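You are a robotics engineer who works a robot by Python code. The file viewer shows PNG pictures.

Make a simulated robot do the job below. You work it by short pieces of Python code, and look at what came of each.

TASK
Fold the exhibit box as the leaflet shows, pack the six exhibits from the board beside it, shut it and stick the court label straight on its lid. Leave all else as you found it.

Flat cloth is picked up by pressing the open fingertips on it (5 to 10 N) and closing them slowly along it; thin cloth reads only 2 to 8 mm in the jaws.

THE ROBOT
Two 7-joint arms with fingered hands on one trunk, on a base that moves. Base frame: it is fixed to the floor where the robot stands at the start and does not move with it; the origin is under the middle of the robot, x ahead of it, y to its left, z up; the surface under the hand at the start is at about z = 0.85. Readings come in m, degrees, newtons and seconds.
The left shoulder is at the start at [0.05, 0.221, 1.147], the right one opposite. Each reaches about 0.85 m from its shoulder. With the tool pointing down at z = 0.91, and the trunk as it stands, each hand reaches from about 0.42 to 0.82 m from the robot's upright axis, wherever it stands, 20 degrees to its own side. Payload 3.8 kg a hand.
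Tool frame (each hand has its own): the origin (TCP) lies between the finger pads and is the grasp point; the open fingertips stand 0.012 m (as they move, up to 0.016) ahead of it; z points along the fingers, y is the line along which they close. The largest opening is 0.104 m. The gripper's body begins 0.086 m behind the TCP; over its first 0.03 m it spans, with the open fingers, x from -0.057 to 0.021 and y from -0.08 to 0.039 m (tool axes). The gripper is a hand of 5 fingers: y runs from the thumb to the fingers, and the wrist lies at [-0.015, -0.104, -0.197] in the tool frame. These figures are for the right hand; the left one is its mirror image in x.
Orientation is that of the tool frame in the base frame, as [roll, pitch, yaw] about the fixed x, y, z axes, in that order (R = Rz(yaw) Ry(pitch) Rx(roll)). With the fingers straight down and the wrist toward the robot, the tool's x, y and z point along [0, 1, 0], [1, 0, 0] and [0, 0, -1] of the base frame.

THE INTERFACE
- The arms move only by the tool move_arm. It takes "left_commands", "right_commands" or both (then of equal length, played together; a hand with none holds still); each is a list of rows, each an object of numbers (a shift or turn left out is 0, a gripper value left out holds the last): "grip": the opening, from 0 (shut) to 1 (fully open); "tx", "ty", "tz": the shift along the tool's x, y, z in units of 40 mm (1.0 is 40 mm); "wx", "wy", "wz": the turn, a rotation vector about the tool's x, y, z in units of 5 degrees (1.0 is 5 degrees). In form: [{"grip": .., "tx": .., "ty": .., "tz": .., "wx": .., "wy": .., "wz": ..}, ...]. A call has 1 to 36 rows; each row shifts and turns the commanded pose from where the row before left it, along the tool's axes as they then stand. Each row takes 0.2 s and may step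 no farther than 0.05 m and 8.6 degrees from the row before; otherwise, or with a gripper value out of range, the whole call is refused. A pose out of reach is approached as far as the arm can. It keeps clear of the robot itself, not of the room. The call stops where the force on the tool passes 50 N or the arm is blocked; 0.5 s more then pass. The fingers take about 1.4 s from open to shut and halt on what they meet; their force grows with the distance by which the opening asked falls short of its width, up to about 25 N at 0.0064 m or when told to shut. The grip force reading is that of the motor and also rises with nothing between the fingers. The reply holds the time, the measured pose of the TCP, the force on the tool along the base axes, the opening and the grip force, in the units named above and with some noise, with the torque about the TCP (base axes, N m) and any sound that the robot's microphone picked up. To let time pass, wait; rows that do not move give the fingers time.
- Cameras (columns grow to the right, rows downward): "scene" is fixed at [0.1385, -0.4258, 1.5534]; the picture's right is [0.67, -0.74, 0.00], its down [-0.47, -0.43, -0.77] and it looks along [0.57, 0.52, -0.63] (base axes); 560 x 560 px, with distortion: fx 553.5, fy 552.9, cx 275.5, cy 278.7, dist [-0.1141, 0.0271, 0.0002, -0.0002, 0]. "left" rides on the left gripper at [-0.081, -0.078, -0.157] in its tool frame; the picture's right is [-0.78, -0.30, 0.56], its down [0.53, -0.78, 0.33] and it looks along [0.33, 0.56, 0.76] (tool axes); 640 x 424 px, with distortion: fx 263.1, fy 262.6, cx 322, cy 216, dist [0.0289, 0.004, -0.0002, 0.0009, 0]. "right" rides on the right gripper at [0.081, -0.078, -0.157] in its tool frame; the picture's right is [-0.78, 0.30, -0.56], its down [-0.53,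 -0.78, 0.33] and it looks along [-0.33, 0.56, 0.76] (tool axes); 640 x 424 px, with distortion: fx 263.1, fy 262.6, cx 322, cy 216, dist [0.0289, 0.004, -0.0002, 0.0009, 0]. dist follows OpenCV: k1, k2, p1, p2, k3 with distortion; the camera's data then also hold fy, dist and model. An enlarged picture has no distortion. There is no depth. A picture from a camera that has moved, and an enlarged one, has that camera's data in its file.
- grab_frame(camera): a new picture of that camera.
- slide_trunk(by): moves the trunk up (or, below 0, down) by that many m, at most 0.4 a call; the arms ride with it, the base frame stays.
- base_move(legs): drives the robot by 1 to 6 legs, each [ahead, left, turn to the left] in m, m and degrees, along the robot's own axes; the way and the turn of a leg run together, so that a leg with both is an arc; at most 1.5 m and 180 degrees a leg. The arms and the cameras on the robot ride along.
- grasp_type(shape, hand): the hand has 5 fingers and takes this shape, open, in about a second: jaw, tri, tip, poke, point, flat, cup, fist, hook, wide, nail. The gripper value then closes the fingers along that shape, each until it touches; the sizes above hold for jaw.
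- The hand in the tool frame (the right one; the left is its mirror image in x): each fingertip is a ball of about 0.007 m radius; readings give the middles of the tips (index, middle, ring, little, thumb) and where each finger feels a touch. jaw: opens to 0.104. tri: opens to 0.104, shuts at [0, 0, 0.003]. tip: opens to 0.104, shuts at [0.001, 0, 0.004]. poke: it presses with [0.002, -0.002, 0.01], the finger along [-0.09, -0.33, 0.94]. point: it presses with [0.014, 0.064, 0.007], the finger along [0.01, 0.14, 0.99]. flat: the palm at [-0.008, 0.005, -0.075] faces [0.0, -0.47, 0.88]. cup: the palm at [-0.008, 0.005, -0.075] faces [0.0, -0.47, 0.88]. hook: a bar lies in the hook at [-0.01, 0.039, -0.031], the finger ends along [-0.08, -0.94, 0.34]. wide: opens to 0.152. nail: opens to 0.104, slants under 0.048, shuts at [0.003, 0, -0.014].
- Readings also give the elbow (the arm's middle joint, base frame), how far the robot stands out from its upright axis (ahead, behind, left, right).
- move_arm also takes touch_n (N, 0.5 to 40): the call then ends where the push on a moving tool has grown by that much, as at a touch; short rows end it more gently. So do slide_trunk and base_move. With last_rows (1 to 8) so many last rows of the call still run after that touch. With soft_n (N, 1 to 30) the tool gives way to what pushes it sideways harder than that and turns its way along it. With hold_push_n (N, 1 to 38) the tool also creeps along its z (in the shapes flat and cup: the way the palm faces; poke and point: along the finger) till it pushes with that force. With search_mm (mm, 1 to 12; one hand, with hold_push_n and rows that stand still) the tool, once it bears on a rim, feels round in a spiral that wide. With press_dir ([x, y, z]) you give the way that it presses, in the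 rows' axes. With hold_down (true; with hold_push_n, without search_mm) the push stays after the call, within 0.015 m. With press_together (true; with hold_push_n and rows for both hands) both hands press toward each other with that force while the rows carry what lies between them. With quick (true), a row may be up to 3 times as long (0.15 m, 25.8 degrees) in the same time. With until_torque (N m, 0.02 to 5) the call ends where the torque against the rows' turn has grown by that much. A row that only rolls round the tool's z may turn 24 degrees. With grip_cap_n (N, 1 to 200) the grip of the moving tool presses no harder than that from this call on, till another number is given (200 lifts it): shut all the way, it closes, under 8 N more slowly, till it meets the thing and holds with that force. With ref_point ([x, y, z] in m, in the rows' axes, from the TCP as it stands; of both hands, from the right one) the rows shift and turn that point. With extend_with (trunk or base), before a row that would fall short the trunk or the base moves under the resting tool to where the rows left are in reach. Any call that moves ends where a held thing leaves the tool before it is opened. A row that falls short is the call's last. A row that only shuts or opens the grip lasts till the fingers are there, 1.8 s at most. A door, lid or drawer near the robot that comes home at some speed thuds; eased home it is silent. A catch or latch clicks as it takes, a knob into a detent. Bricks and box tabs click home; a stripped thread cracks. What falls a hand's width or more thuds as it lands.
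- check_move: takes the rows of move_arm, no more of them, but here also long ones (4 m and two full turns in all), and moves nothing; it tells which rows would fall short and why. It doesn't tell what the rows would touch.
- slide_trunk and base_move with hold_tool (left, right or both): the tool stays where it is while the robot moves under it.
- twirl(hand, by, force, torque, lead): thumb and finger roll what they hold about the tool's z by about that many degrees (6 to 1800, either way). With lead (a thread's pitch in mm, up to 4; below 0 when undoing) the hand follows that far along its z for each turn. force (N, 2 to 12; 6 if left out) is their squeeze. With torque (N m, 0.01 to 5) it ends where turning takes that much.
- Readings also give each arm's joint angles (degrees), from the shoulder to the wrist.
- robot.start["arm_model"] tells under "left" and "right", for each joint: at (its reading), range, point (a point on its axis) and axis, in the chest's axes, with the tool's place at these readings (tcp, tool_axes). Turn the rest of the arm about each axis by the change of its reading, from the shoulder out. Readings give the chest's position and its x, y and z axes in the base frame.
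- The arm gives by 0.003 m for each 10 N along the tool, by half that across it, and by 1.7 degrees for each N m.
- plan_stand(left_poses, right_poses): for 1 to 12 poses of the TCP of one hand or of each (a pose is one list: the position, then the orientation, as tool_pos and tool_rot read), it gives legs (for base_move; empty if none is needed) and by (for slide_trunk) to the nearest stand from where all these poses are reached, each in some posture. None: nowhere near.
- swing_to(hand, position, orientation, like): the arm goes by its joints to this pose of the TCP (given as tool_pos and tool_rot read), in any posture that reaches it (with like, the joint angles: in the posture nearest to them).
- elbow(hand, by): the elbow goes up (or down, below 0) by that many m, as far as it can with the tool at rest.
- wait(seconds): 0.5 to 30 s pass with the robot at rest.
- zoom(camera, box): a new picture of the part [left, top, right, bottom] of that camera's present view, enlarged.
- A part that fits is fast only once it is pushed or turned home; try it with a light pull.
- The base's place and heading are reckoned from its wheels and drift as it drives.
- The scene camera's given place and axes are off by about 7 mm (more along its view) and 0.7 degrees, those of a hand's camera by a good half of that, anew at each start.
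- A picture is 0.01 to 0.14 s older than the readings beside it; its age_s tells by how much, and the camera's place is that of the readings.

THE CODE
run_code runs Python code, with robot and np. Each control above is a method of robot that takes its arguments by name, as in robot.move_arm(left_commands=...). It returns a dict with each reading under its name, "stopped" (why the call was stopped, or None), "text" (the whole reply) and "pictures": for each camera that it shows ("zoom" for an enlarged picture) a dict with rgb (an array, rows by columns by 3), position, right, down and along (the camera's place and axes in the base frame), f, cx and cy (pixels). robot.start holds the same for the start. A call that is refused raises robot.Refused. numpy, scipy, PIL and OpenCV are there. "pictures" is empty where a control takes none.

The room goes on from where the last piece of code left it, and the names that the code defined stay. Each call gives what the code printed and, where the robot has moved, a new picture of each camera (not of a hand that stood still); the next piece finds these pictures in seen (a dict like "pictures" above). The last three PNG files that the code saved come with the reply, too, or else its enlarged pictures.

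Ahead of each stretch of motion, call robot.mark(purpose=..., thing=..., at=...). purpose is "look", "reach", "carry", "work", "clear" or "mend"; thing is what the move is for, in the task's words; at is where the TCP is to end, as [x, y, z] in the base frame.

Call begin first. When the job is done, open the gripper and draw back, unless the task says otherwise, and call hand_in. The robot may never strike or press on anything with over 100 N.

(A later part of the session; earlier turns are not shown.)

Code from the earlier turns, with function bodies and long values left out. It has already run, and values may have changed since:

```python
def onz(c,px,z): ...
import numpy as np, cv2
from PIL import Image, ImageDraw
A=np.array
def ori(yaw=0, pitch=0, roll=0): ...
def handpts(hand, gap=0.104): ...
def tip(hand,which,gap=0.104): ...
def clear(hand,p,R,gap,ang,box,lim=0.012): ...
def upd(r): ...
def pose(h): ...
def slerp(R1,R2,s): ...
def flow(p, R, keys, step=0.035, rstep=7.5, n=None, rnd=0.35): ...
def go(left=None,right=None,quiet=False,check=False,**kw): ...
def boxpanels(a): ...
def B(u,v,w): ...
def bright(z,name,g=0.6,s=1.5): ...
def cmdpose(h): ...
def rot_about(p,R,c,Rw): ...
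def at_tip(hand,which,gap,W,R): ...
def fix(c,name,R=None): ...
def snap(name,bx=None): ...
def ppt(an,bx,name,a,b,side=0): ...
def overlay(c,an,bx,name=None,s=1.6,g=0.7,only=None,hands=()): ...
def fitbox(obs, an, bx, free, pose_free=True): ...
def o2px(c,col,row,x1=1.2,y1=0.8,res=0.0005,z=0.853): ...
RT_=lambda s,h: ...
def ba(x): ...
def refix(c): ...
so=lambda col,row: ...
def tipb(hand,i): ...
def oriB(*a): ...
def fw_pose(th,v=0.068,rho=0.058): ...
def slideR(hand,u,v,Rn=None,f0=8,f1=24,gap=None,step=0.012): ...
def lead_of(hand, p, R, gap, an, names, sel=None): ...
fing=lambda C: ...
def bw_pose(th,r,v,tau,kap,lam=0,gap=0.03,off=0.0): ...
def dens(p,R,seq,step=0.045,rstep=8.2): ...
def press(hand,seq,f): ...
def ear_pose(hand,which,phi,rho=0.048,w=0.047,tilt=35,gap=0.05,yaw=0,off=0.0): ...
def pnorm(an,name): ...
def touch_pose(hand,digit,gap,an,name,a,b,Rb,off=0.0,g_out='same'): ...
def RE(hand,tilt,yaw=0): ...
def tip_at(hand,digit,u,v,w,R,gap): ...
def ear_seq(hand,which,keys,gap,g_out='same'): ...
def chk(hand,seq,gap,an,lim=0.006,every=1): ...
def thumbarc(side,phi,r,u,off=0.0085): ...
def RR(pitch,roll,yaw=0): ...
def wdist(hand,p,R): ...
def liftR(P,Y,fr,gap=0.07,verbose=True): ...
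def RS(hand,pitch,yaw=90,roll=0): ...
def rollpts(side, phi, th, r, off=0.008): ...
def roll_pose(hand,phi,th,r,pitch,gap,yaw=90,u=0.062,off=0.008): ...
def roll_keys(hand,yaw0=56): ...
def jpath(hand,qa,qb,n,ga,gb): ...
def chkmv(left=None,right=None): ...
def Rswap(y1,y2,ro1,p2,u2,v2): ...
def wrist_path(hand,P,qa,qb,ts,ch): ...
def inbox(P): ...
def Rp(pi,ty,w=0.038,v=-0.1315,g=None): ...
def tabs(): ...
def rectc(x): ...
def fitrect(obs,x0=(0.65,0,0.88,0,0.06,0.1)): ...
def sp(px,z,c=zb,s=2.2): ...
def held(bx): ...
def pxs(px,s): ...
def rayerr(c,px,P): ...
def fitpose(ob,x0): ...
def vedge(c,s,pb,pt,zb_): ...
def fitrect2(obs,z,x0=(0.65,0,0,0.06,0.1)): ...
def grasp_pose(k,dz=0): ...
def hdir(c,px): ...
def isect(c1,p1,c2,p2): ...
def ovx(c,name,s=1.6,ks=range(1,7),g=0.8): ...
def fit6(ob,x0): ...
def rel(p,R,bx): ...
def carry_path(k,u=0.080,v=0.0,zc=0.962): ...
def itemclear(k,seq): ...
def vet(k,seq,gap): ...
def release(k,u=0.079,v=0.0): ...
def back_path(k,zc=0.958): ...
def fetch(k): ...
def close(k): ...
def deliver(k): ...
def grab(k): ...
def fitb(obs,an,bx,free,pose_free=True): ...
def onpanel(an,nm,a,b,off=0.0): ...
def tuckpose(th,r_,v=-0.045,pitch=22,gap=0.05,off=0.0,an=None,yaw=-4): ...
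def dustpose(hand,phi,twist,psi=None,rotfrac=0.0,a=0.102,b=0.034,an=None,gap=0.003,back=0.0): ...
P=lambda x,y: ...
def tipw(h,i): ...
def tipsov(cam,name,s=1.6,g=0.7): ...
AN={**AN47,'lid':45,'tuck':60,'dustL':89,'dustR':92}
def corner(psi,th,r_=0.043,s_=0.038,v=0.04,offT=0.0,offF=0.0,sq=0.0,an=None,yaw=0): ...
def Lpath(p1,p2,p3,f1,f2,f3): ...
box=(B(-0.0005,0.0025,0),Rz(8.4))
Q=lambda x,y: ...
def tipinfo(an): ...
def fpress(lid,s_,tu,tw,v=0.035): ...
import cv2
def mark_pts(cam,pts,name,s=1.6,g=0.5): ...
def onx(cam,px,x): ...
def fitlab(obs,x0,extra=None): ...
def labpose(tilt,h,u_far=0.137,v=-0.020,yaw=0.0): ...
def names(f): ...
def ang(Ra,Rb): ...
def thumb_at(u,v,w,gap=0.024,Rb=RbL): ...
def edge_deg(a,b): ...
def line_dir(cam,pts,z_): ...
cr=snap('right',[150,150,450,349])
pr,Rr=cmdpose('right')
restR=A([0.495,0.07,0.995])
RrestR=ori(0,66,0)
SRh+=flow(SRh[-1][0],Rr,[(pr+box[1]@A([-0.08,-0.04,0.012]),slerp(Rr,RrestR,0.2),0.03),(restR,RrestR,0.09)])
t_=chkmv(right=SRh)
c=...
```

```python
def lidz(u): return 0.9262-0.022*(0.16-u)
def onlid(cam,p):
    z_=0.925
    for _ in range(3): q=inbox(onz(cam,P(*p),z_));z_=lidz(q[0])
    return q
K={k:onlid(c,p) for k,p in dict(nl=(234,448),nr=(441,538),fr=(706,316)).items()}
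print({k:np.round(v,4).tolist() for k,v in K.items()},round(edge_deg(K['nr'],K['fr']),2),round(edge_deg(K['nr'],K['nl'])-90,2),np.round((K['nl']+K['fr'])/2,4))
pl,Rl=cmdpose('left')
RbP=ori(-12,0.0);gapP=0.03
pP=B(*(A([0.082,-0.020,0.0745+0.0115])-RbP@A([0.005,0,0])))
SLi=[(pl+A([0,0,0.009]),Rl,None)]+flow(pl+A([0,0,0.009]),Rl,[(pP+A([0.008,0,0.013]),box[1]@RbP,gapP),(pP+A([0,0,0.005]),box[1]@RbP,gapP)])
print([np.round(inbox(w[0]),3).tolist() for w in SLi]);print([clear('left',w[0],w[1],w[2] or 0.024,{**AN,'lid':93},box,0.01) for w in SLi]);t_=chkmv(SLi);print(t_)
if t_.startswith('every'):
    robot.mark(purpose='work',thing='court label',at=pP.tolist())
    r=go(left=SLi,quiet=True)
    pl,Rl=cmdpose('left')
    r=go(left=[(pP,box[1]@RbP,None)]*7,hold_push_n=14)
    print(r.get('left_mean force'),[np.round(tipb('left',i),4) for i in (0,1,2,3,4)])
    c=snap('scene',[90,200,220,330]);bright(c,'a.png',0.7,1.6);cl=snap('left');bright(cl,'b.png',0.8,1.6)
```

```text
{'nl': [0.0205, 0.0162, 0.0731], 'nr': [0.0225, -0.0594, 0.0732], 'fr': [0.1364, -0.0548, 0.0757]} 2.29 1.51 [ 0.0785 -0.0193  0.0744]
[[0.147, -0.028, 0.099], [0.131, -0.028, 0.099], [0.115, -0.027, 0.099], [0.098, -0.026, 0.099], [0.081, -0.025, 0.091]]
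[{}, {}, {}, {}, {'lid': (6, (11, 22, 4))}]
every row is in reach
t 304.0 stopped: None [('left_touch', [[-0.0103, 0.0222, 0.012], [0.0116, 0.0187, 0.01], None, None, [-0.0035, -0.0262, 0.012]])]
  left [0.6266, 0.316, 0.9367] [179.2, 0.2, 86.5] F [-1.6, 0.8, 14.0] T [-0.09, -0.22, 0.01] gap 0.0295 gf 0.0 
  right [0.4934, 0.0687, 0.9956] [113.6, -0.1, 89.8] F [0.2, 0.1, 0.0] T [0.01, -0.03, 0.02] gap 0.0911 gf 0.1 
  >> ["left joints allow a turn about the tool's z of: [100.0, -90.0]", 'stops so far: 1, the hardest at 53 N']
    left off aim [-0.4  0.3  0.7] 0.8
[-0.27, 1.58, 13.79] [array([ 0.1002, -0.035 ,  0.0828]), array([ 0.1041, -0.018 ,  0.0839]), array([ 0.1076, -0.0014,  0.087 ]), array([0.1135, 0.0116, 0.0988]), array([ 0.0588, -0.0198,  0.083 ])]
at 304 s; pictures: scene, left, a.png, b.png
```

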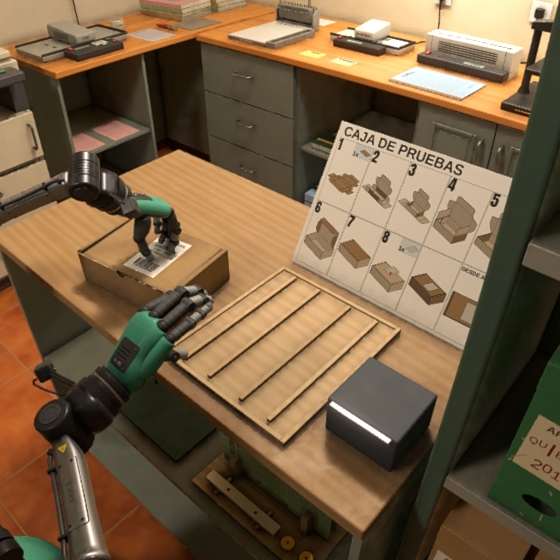

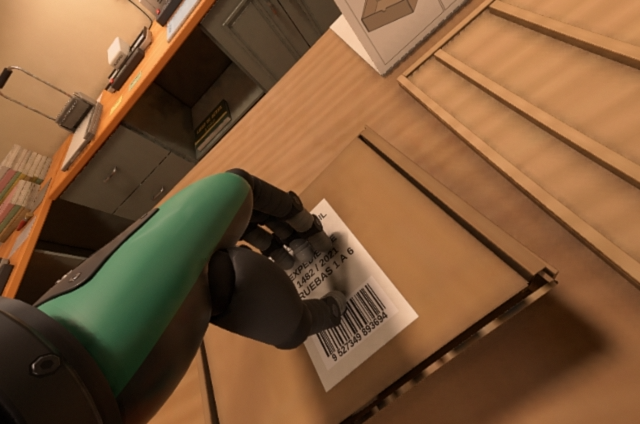

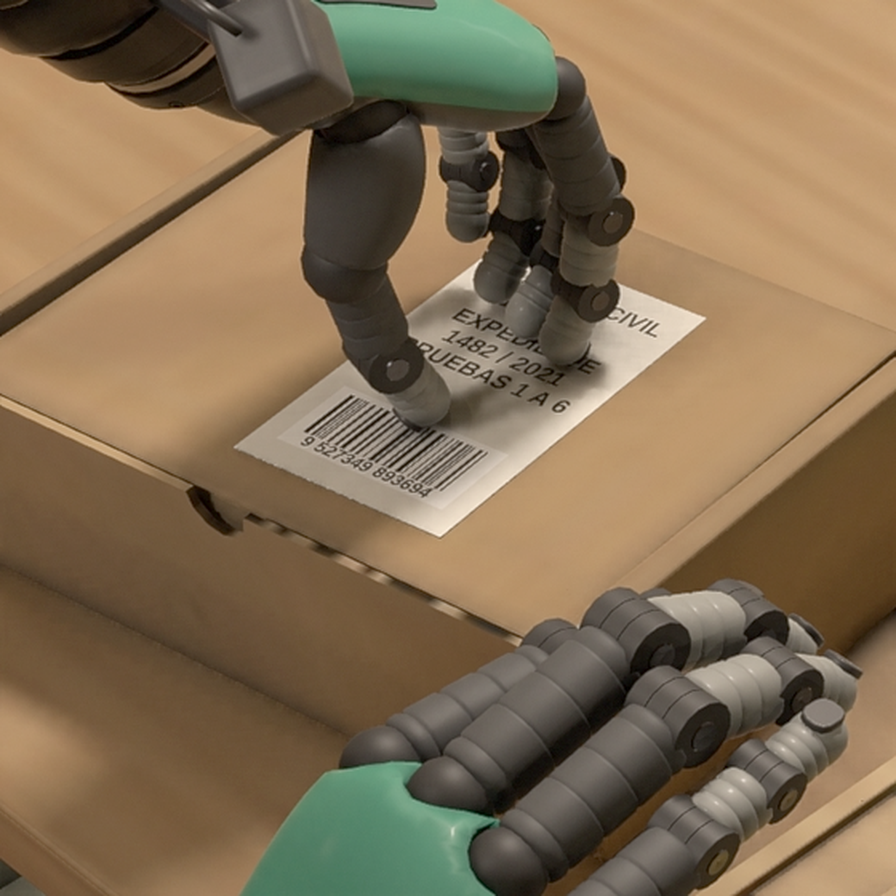

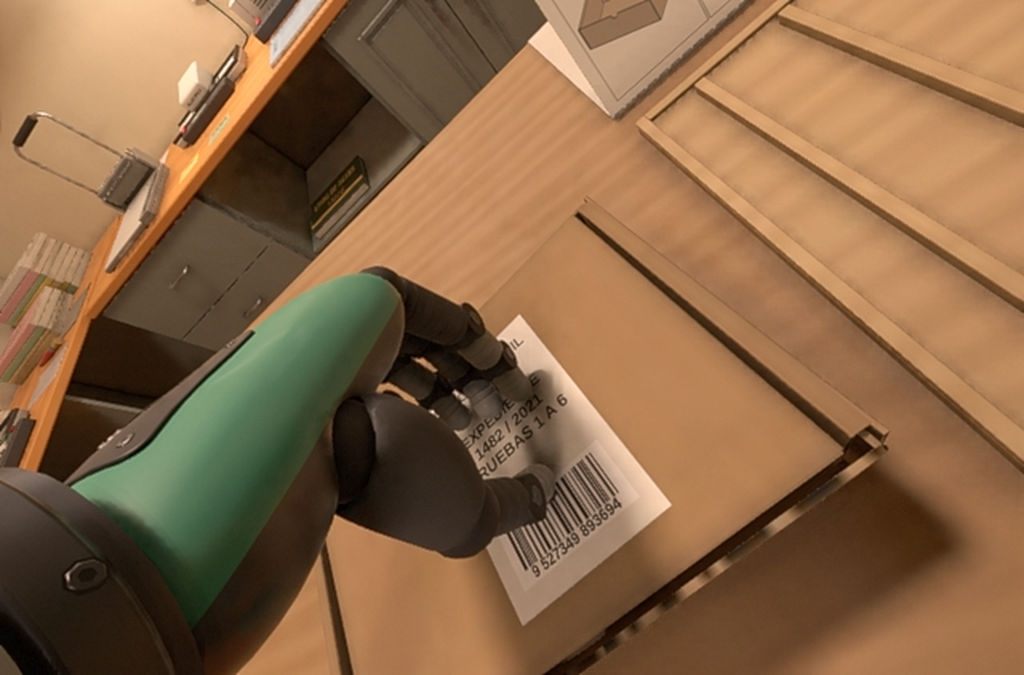

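```python
zz=snap('left',[300,110,600,424]);bright(zz,'a.png',0.7,2.0);print(zz['rgb'].shape)
K={k:onlid(cl,p) for k,p in dict(nl=(523,625),nr=(672,505),fr=(519,315),a=(845,455),b=(545,675),c=(577,213),d=(845,447)).items()}
print({k:np.round(v,4).tolist() for k,v in K.items()})
print('label long',round(edge_deg(K['nr'],K['fr']),2),'short',round(edge_deg(K['nr'],K['nl'])-90,2),'lid front',round(edge_deg(K['a'],K['b'])-90,2),'lid side',round(edge_deg(K['d'],K['c']),2))
```

```text
(422, 640, 3)
{'nl': [0.0231, 0.0158, 0.0732], 'nr': [0.0243, -0.0598, 0.0732], 'fr': [0.1377, -0.0571, 0.0757], 'a': [0.006, -0.1117, 0.0728], 'b': [0.0058, 0.0159, 0.0728], 'c': [0.1596, -0.1142, 0.0762], 'd': [0.0076, -0.1135, 0.0728]}
label long 1.4 short 0.88 lid front 0.09 lid side -0.29
at 304 s; pictures: a.png
```

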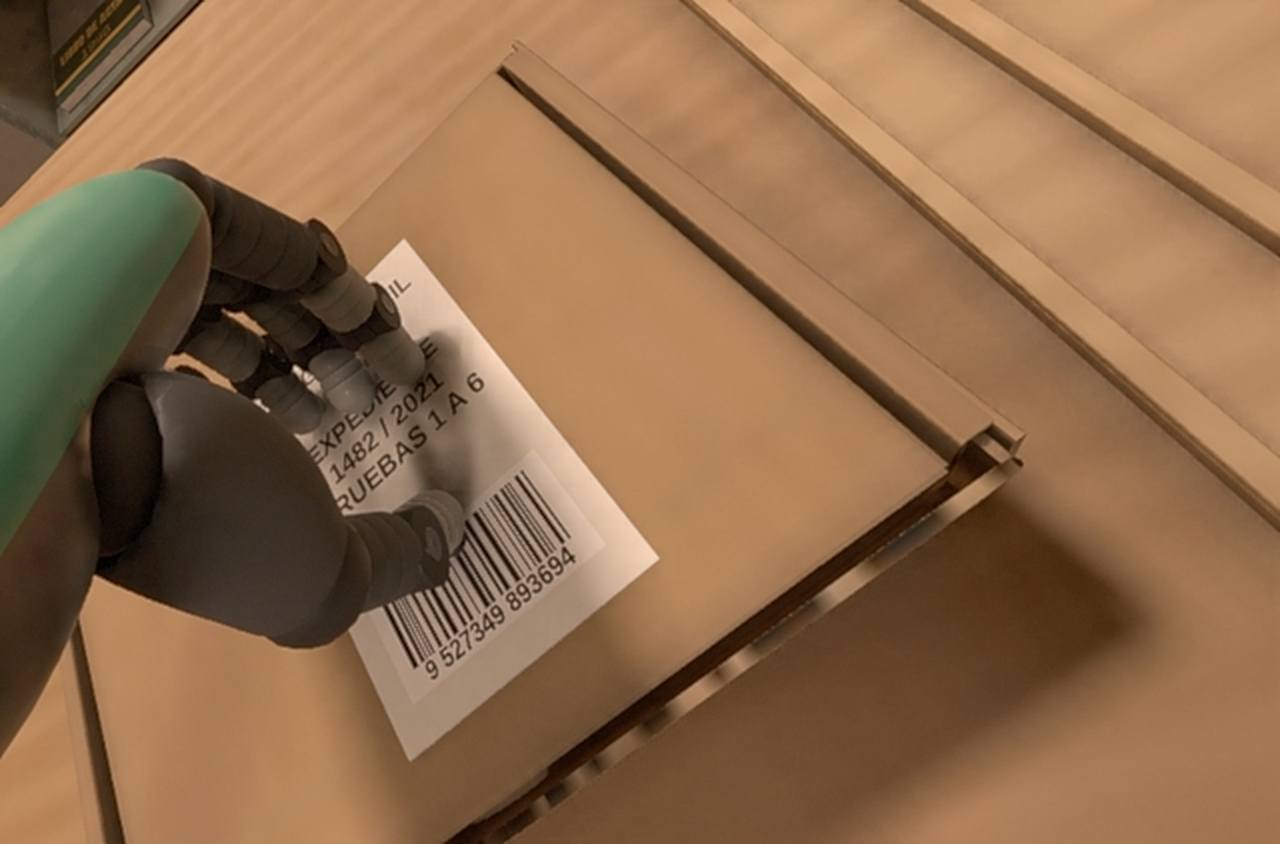

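```python
pl,Rl=cmdpose('left')
robot.mark(purpose='work',thing='court label',at=pl.tolist())
r=go(left=[(pl,Rl,g_) for g_ in(0.036,0.043,0.05,0.057,0.064,0.07,0.07)],hold_push_n=9)
print(r.get('left_mean force'),[np.round(tipb('left',i),4) for i in (0,1,2,3,4)])
c=snap('scene',[90,200,220,330]);bright(c,'a.png',0.7,1.6);cl=snap('left');bright(cl,'b.png',0.8,1.6)
```

```text
t 306.7 stopped: None [('left_touch', [None, [0.0108, 0.045, 0.0121], None, None, None])]
  left [0.6257, 0.3143, 0.9368] [179.2, 0.1, 86.5] F [-3.4, 0.4, 10.6] T [0.07, -0.4, 0.05] gap 0.0718 gf 0.0 
  right [0.4933, 0.0686, 0.9958] [113.6, -0.1, 89.8] F [-0.7, 0.5, 0.6] T [0.0, 0.02, 0.01] gap 0.0911 gf 0.0 
  >> ["left joints allow a turn about the tool's z of: [100.0, -90.0]", 'stops so far: 1, the hardest at 53 N']
    left off aim [-1.2 -1.5  5.7] 0.1
[-3.7, 0.43, 9.09] [array([ 0.1204, -0.0408,  0.0831]), array([ 0.1256, -0.0241,  0.0825]), array([ 0.1261, -0.0075,  0.0872]), array([0.1311, 0.0062, 0.1003]), array([ 0.0377, -0.0173,  0.0828])]
at 307 s; pictures: scene, left, a.png, b.png
```

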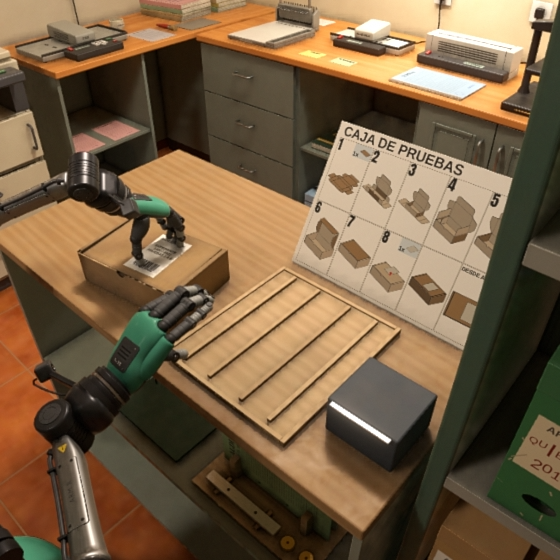

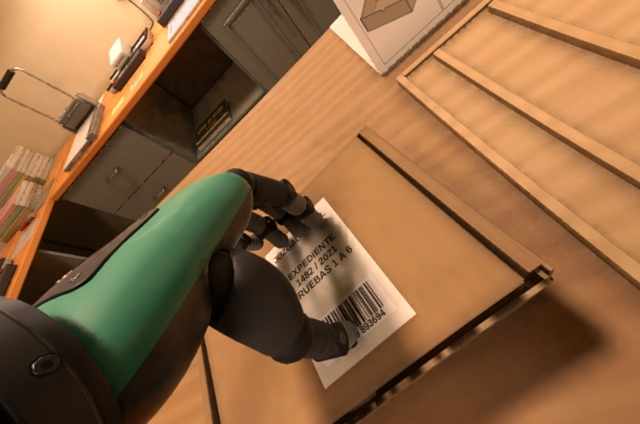

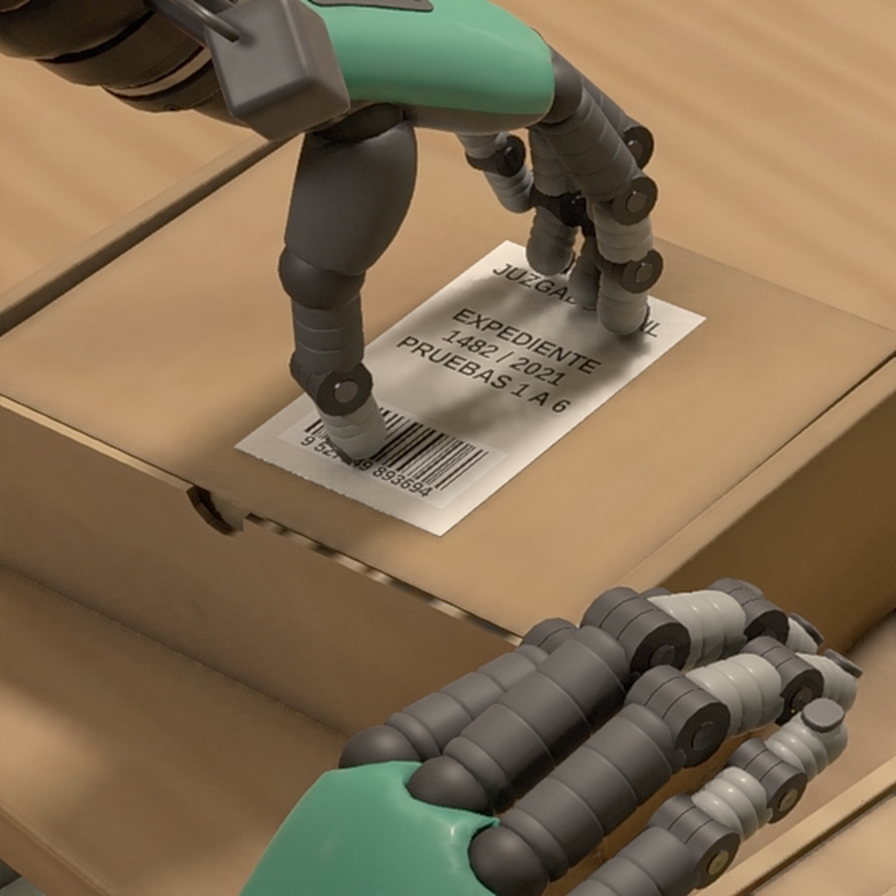

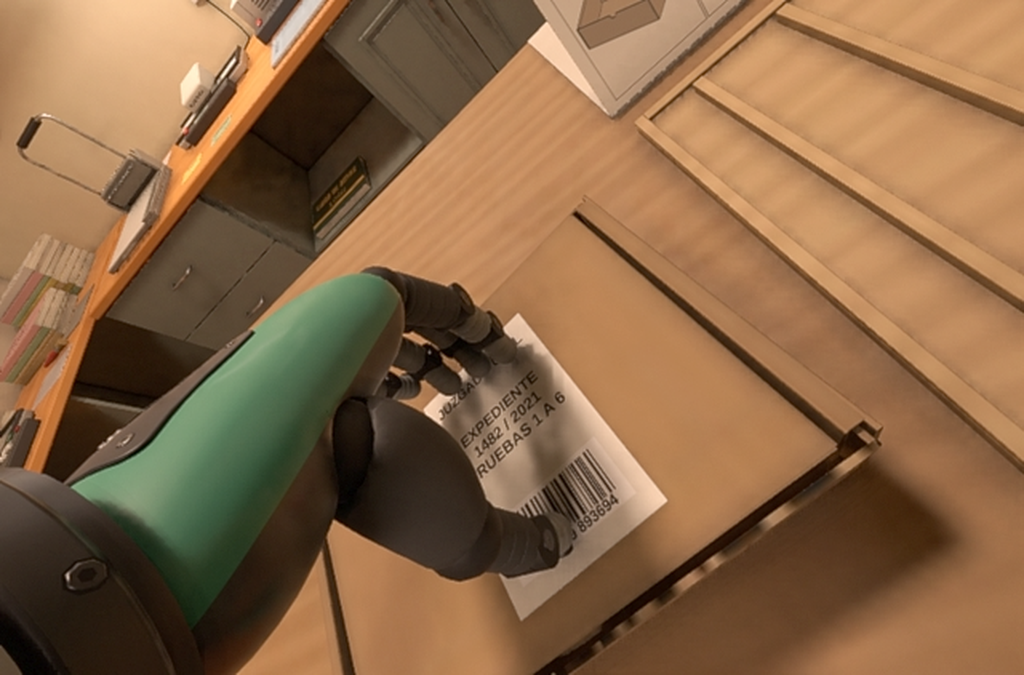

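```python
pl,Rl=cmdpose('left');print(np.round(inbox(pl),4),np.round(inbox(pose('left')[0]),4))
AN93={**AN,'lid':93,'front':90}
def fing(u,w,pitch,gap,yaw=-4,v=-0.028):
    Rb=ori(yaw,pitch);return (B(*(A([u,v,w])-Rb@tip('left','index',gap))),box[1]@Rb,gap)
SLj=[fing(0.119,0.092,0,0.072,-12,-0.04),fing(0.098,0.096,0,0.078,-9,-0.037),fing(0.072,0.098,5,0.084,-6,-0.033),fing(0.056,0.098,12.5,0.086),fing(0.050,0.096,20,0.086),fing(0.049,0.092,27.5,0.086),fing(0.049,0.086,33,0.086)]
for w in SLj+[fing(0.049,0.081,33,0.086),fing(0.043,0.081,33,0.086)]:
    hp=A(handpts('left',w[2]));Pw=w[0]+hp[:,:3]@w[1].T
    print(np.round(inbox(w[0]),3),round(wdist('left',w[0],w[1]),3),clear('left',*w,AN93,box,0.012),round((Pw[:,2]-hp[:,3]).min()-0.85,3))
print(chkmv(SLj))
```

```text
[ 0.0801 -0.0262  0.0825] [ 0.0794 -0.0261  0.0868]
[ 0.078 -0.025  0.096] 0.529 {'lid': (10, (11, 43, 4))} 0.085
[ 0.053 -0.024  0.1  ] 0.506 {} 0.089
[ 0.024 -0.022  0.097] 0.464 {} 0.083
[ 0.007 -0.019  0.091] 0.429 {} 0.07
[ 0.002 -0.019  0.082] 0.41 {} 0.056
[ 0.003 -0.019  0.072] 0.402 {'lid': (11, (11, 50, 4))} 0.04
[ 0.006 -0.019  0.062] 0.403 {'lid': (5, (11, 50, 4))} 0.025
[ 0.006 -0.019  0.057] 0.405 {'lid': (0, (11, 50, 4))} 0.02
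[-0.    -0.019  0.057] 0.4 {'lid': (0, (11, 50, 4))} 0.02
every row is in reach
at 307 s; pictures: scene
```

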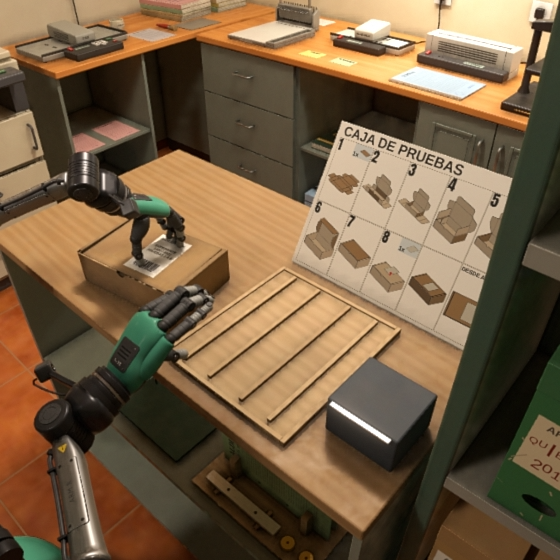

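```python
c0=snap('scene',[100,215,215,330])
robot.mark(purpose='work',thing='court label',at=fing(0.043,0.081,33,0.086)[0].tolist())
r=go(left=SLj,quiet=True)
wq=fing(0.049,0.0815,33,0.086);dn=(wq[1].T@A([0,0,-1.])).tolist()
r=go(left=[wq,wq,wq]+[(wq[0]+box[1]@A([-d,0,0]),wq[1],None) for d in(0.002,0.0045,0.007,0.007,0.007)],hold_push_n=4,press_dir=dn)
print(r.get('left_mean force'),[np.round(tipb('left',i),4) for i in (0,1,2,3,4)])
c1=snap('scene',[100,215,215,330]);bright(c0,'a.png',0.7,1.6);bright(c1,'b.png',0.7,1.6)
```

```text
t 310.7 stopped: None [('left_touch', [[-0.0057, 0.0481, 0.0092], [0.011, 0.0517, 0.0106], None, None, None])]
  left [0.5461, 0.3096, 0.9026] [146.7, -0.1, 94.1] F [1.9, 0.3, 5.4] T [0.02, -0.22, 0.03] gap 0.0875 gf 0.0 
  right [0.495, 0.0703, 0.9953] [113.7, -0.1, 89.9] F [-0.7, 0.7, 0.4] T [-0.01, 0.0, 0.01] gap 0.0911 gf 0.1 
  >> ["left joints allow a turn about the tool's z of: [270.0, -90.0]", 'stops so far: 1, the hardest at 53 N']
    left off aim [ 1.5  0.1 -4.5] 0.4
[1.66, 0.48, 4.23] [array([ 0.0443, -0.0282,  0.0772]), array([ 0.0455, -0.0114,  0.0771]), array([0.0441, 0.0058, 0.0803]), array([0.0365, 0.0206, 0.0921]), array([-0.0403, -0.0145,  0.0223])]
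at 311 s; pictures: scene, left, a.png, b.png
```

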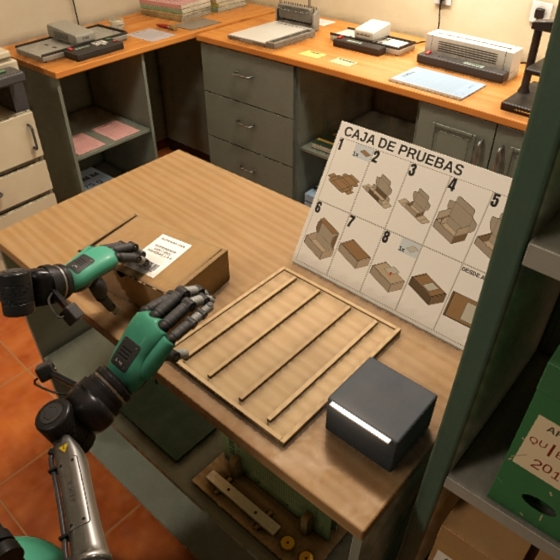

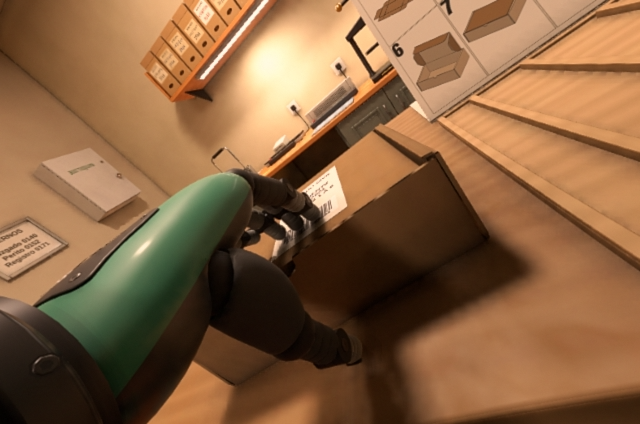

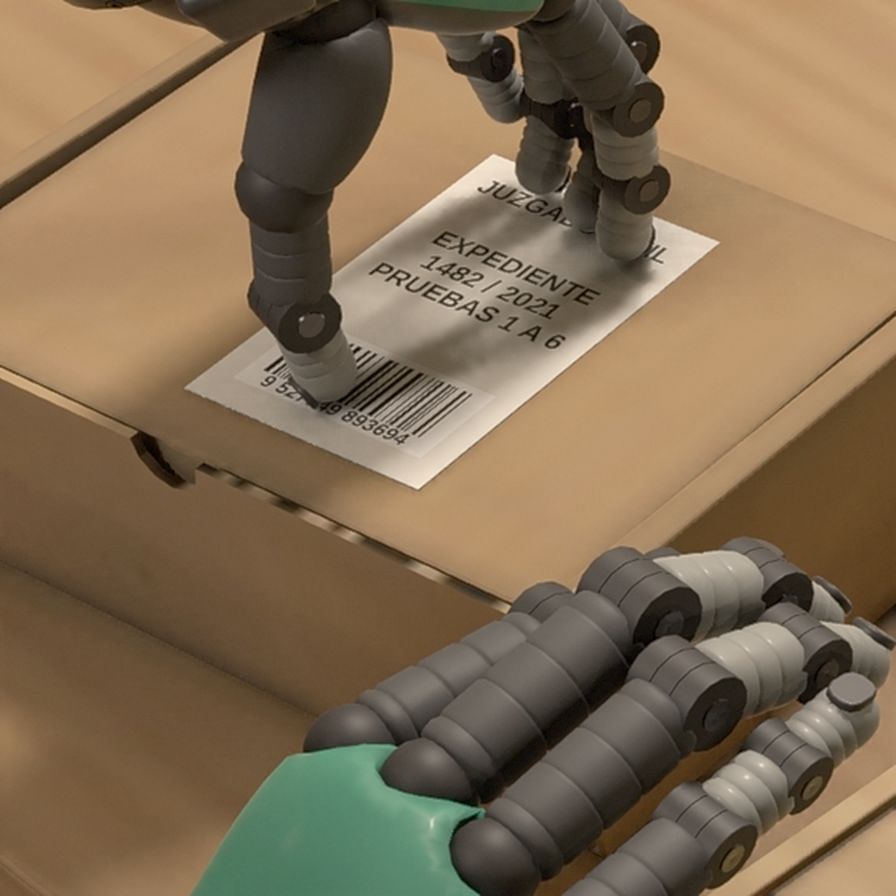

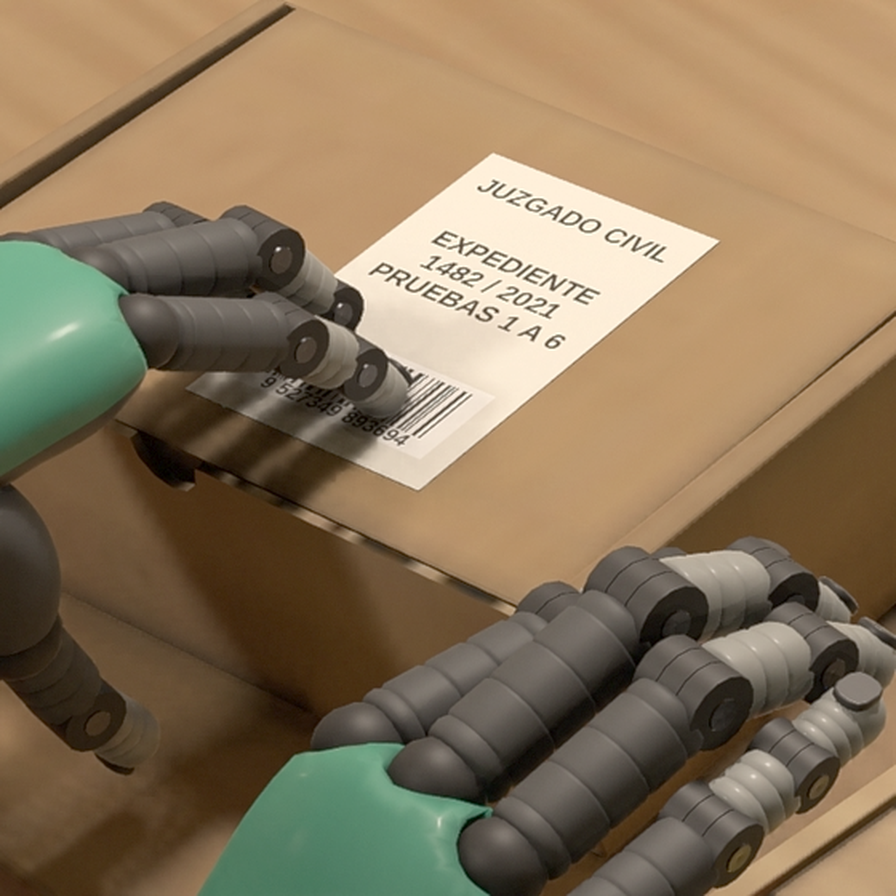

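```python
pl,Rl=cmdpose('left')
robot.mark(purpose='work',thing='court label',at=(pl+box[1]@A([-0.012,0,0])).tolist())
r=go(left=[(pl+box[1]@A([-d,0,-0.02*d]),Rl,None) for d in(0.004,0.008,0.012)])
print([np.round(tipb('left',i),4) for i in (0,1,2,3,4)])
c2=snap('scene',[100,215,215,330]);bright(c2,'b.png',0.7,1.6)
```

```text
t 311.6 stopped: None [('left_touch', [[-0.0063, 0.0455, 0.0089], [0.0137, 0.0496, 0.0105], None, None, None])]
  left [0.5325, 0.306, 0.9043] [146.5, 0.3, 94.1] F [2.3, 1.0, 5.3] T [-0.01, -0.15, 0.03] gap 0.0863 gf 0.0 
  right [0.495, 0.0705, 0.9953] [113.7, -0.1, 89.9] F [-0.2, 0.1, 0.2] T [-0.02, 0.0, 0.0] gap 0.0911 gf 0.0 
  >> ["left joints allow a turn about the tool's z of: [280.0, -80.0]", 'stops so far: 1, the hardest at 53 N']
    left off aim [-1.8 -1.8  3.5] 0.4
[array([ 0.0277, -0.0302,  0.0779]), array([ 0.0314, -0.0126,  0.0791]), array([0.03  , 0.0045, 0.0819]), array([0.0224, 0.0193, 0.0936]), array([-0.0541, -0.0163,  0.0238])]
at 312 s; pictures: scene, left, b.png
```

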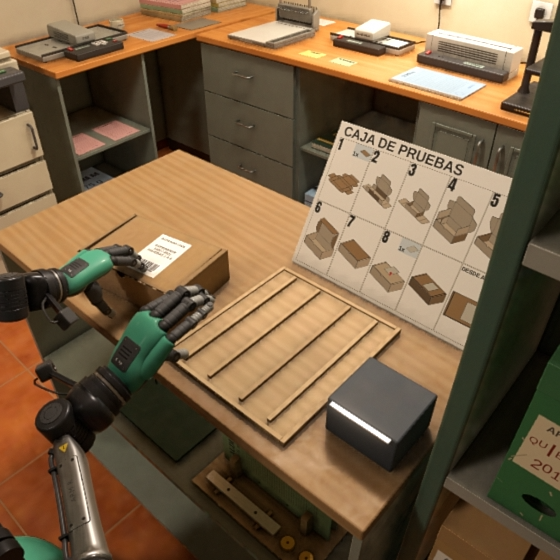

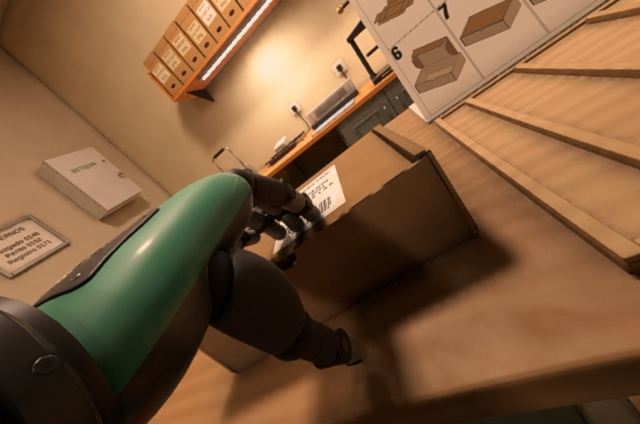

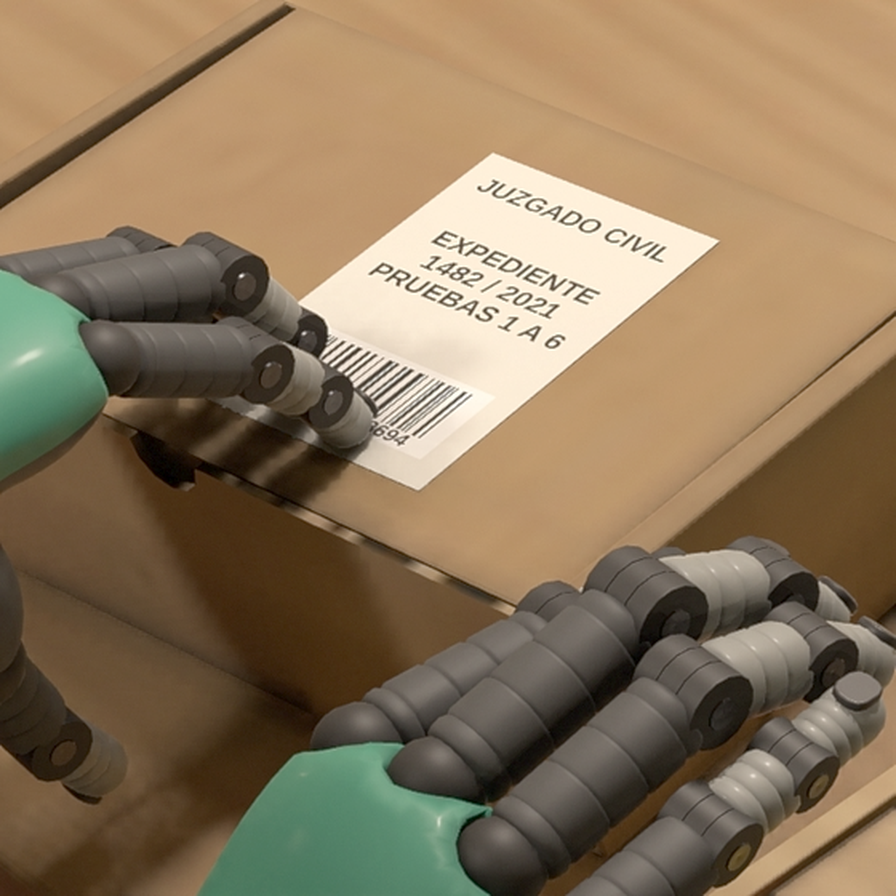

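```python
pl,Rl=cmdpose('left')
restL=A([0.50,0.47,1.02]);RrestL=ori(0,40)
SLk=[(pl+box[1]@A([-0.002,0,0.016]),Rl,None)]
SLk+=flow(SLk[0][0],Rl,[(pl+box[1]@A([-0.012,0.025,0.06]),Rl,0.10),(restL,RrestL,0.10)])
print([round(float(wdist('left',w[0],w[1])),3) for w in SLk]);print([clear('left',w[0],w[1],w[2] or 0.087,AN93,box,0.012) for w in SLk]);t_=chkmv(SLk);print(t_)
if t_.startswith('every'):
    robot.mark(purpose='clear',thing='exhibit box',at=restL.tolist())
    r=go(left=SLk)
    c=snap('scene',[70,190,240,340]);bright(c,'a.png',0.6,1.8);cl=snap('left');bright(cl,'b.png',0.7,1.6);cr=snap('right',[0,130,200,360]);bright(cr,'c.png',0.55,1.6)
```

```text
[0.382, 0.359, 0.338, 0.32, 0.306, 0.295, 0.289]
[{}, {}, {}, {}, {}, {}, {}]
every row is in reach
t 313.8 stopped: None []
  left [0.5012, 0.4716, 1.0192] [140.8, 0.0, 90.0] F [-0.9, 0.5, 0.2] T [-0.01, 0.01, 0.01] gap 0.0957 gf 0.1 
  right [0.4952, 0.0706, 0.9954] [113.7, -0.1, 89.9] F [0.5, 0.1, -1.1] T [0.0, 0.0, -0.02] gap 0.0911 gf 0.0 
  >> ["left joints allow a turn about the tool's z of: [40.0, 0.0]", 'stops so far: 1, the hardest at 53 N']
    left off aim [ 1.2  1.6 -0.8] 0.8
at 314 s; pictures: scene, left, a.png, b.png, c.png
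```

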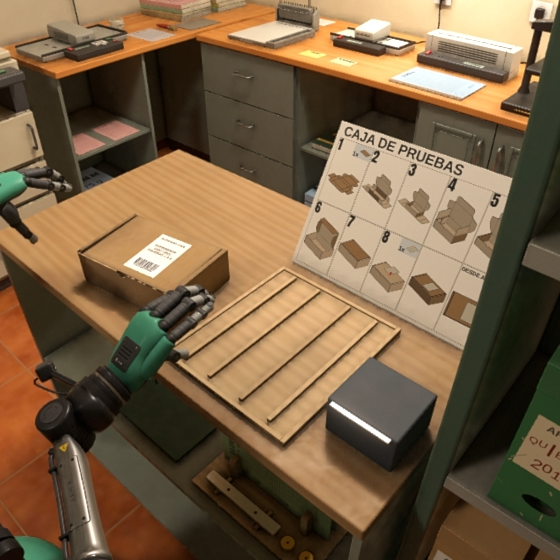

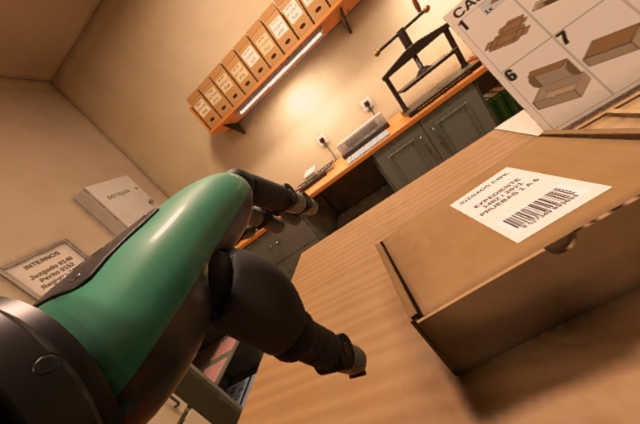

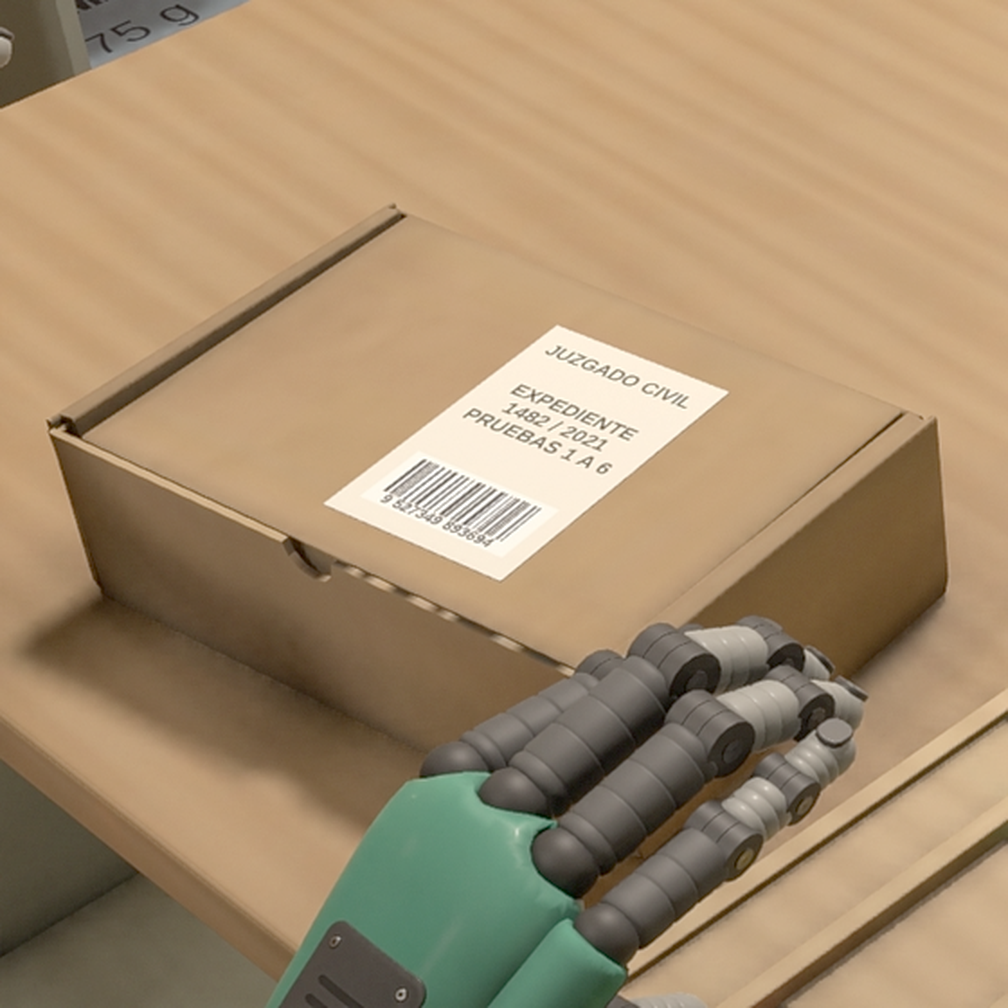

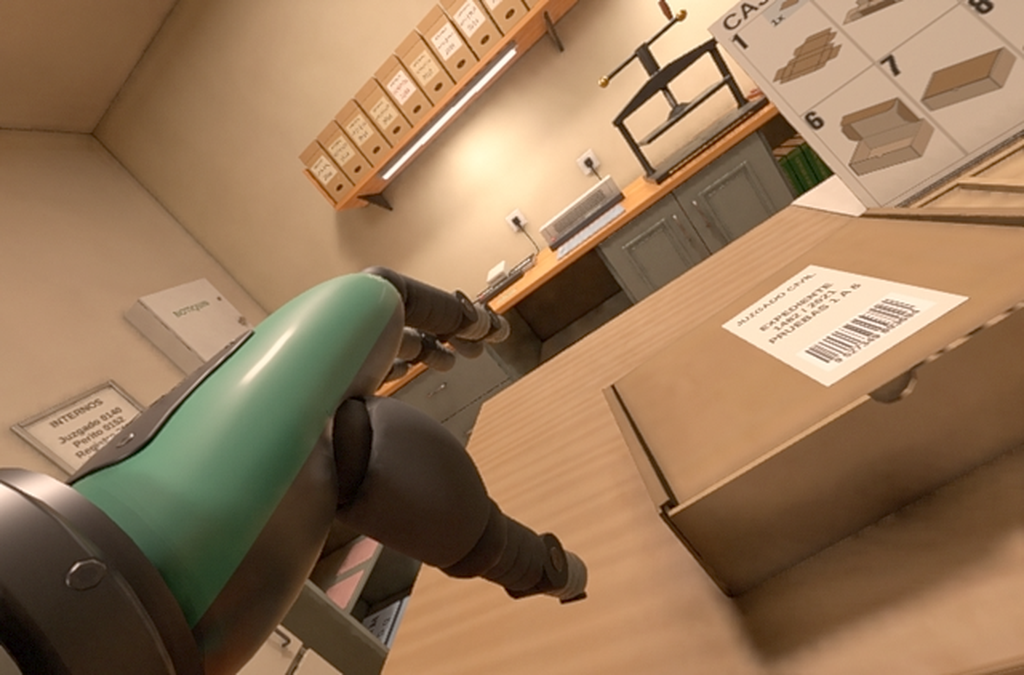

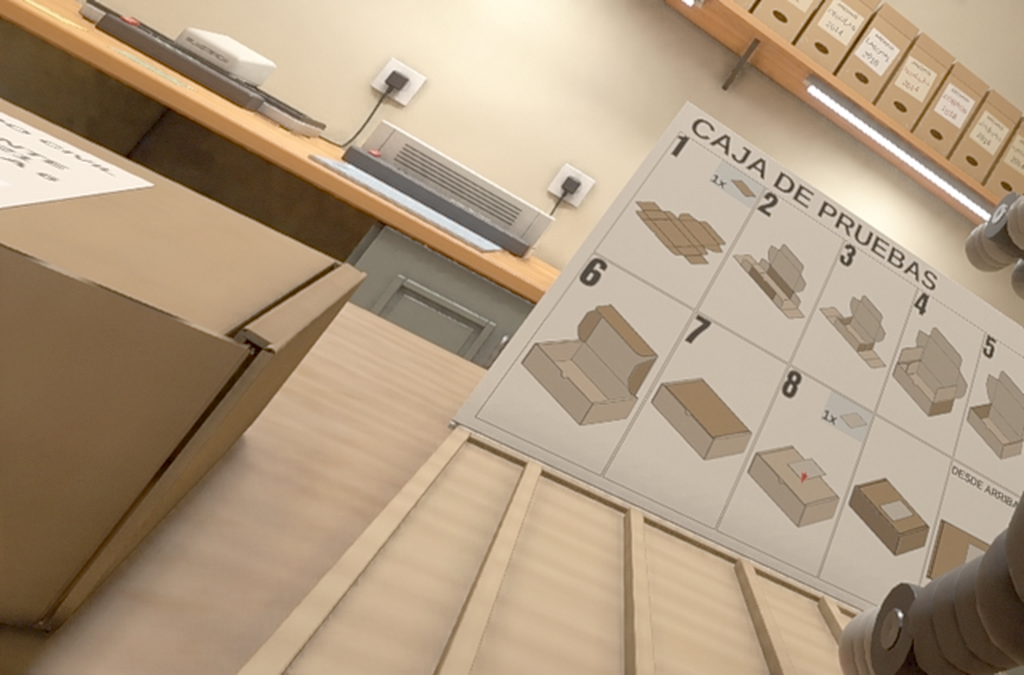

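```python
ca=snap('scene',[70,190,240,340])
r=robot.wait(seconds=8);upd(r);print(r.get('heard'),r.get('left_touch'),r.get('right_touch'))
cb=snap('scene',[70,190,240,340])
Q=lambda x,y:pxs((x,y),1.8)
K={k:inbox(onz(cb,Q(*p),z_)) for k,p,z_ in(('nl',(323,504),0.9232),('nr',(501,580),0.9232),('fr',(728,391),0.9257),('fl',(556,325),0.9257))}
print({k:np.round(v,4).tolist() for k,v in K.items()},np.round(sum(K.values())/4,4),[round(x,2) for x in(edge_deg(K['nr'],K['fr']),edge_deg(K['nl'],K['fl']),edge_deg(K['nr'],K['nl'])-90,edge_deg(K['fr'],K['fl'])-90)])
d=np.abs(cv2.GaussianBlur(ca['rgb'].astype(float),(0,0),1)-cv2.GaussianBlur(cb['rgb'].astype(float),(0,0),1)).mean(2)
Image.fromarray(np.hstack([cb['rgb'],np.repeat(np.clip(d*8,0,255).astype(np.uint8)[...,None],3,2)])).save('a.png')
s0=robot.start['pictures']['scene']['rgb'];s1=robot.grab_frame(camera='scene')['pictures']['scene']['rgb']
Image.fromarray(np.hstack([s0,s1,((s0.astype(int)+s1)//2).astype(np.uint8)])).save('b.png')
```

```text
None None None
{'nl': [0.0207, 0.0165, 0.0732], 'nr': [0.0232, -0.0587, 0.0732], 'fr': [0.1364, -0.0545, 0.0757], 'fl': [0.1341, 0.0206, 0.0757]} [ 0.0786 -0.019   0.0745] [2.11, 2.1, 1.93, 1.7]
at 322 s; pictures: scene, a.png, b.png
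```

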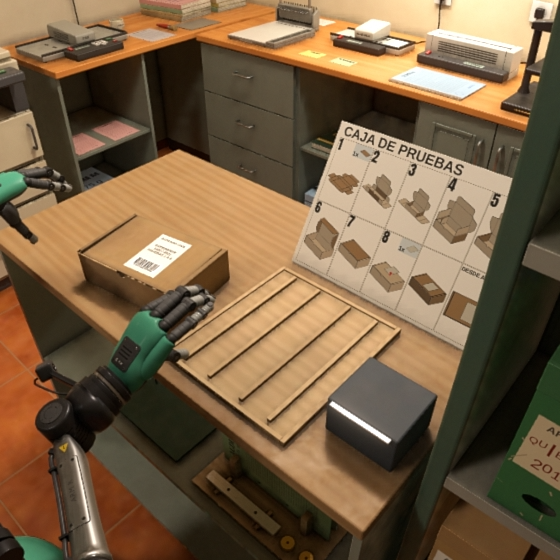

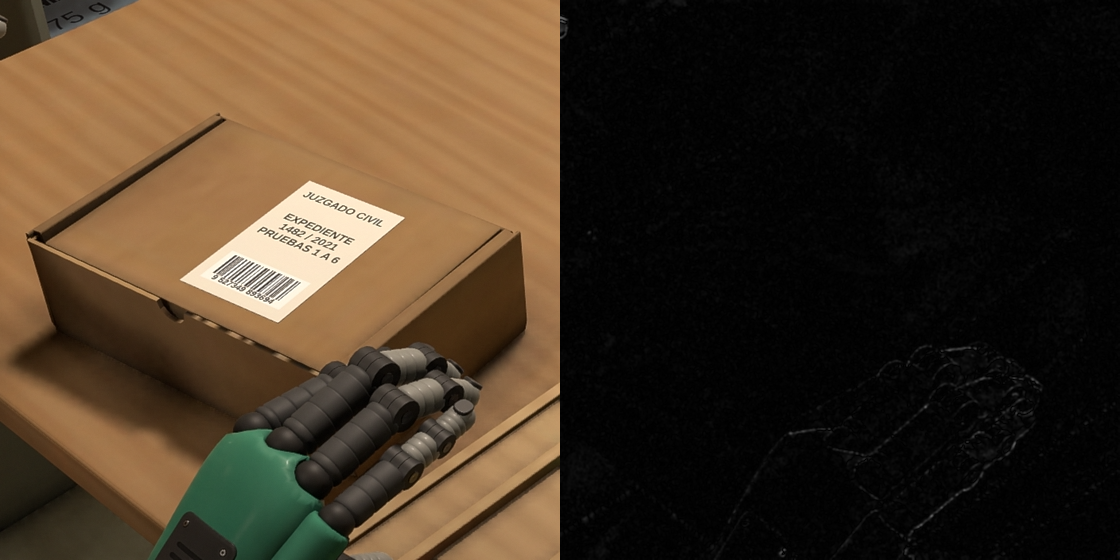

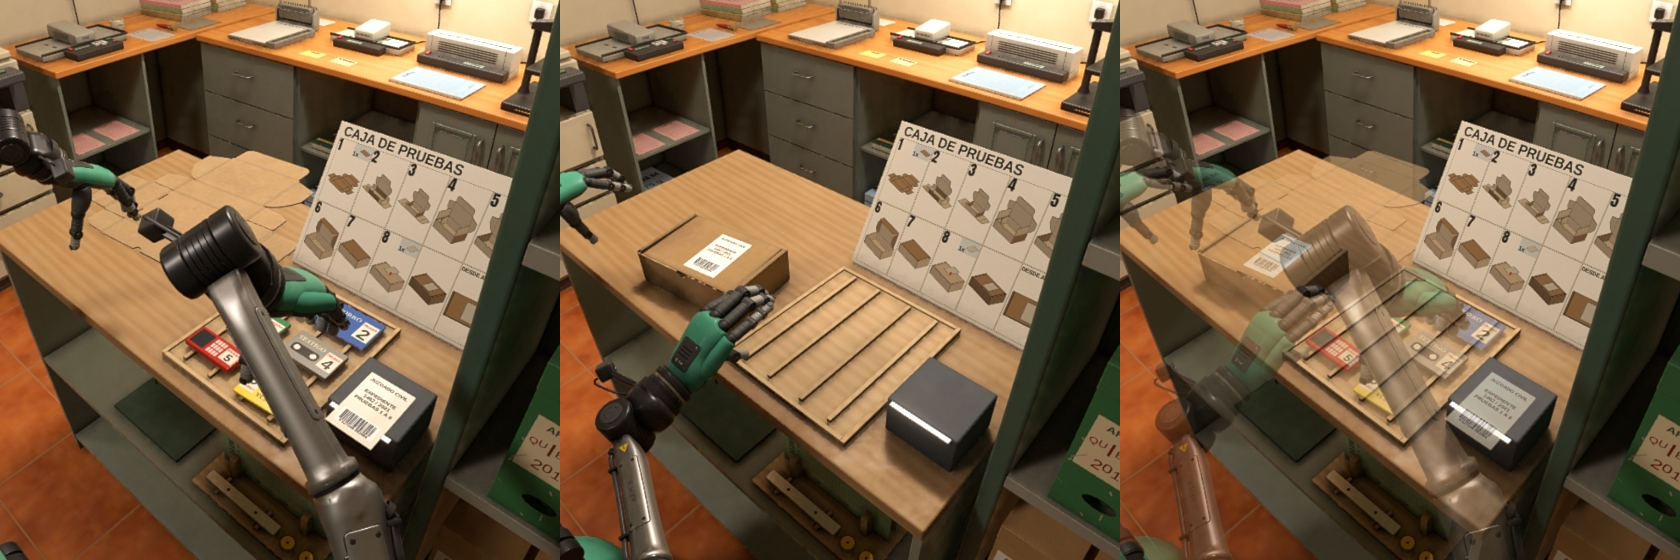

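Request:
hand_in()

```text
Handed in.
```

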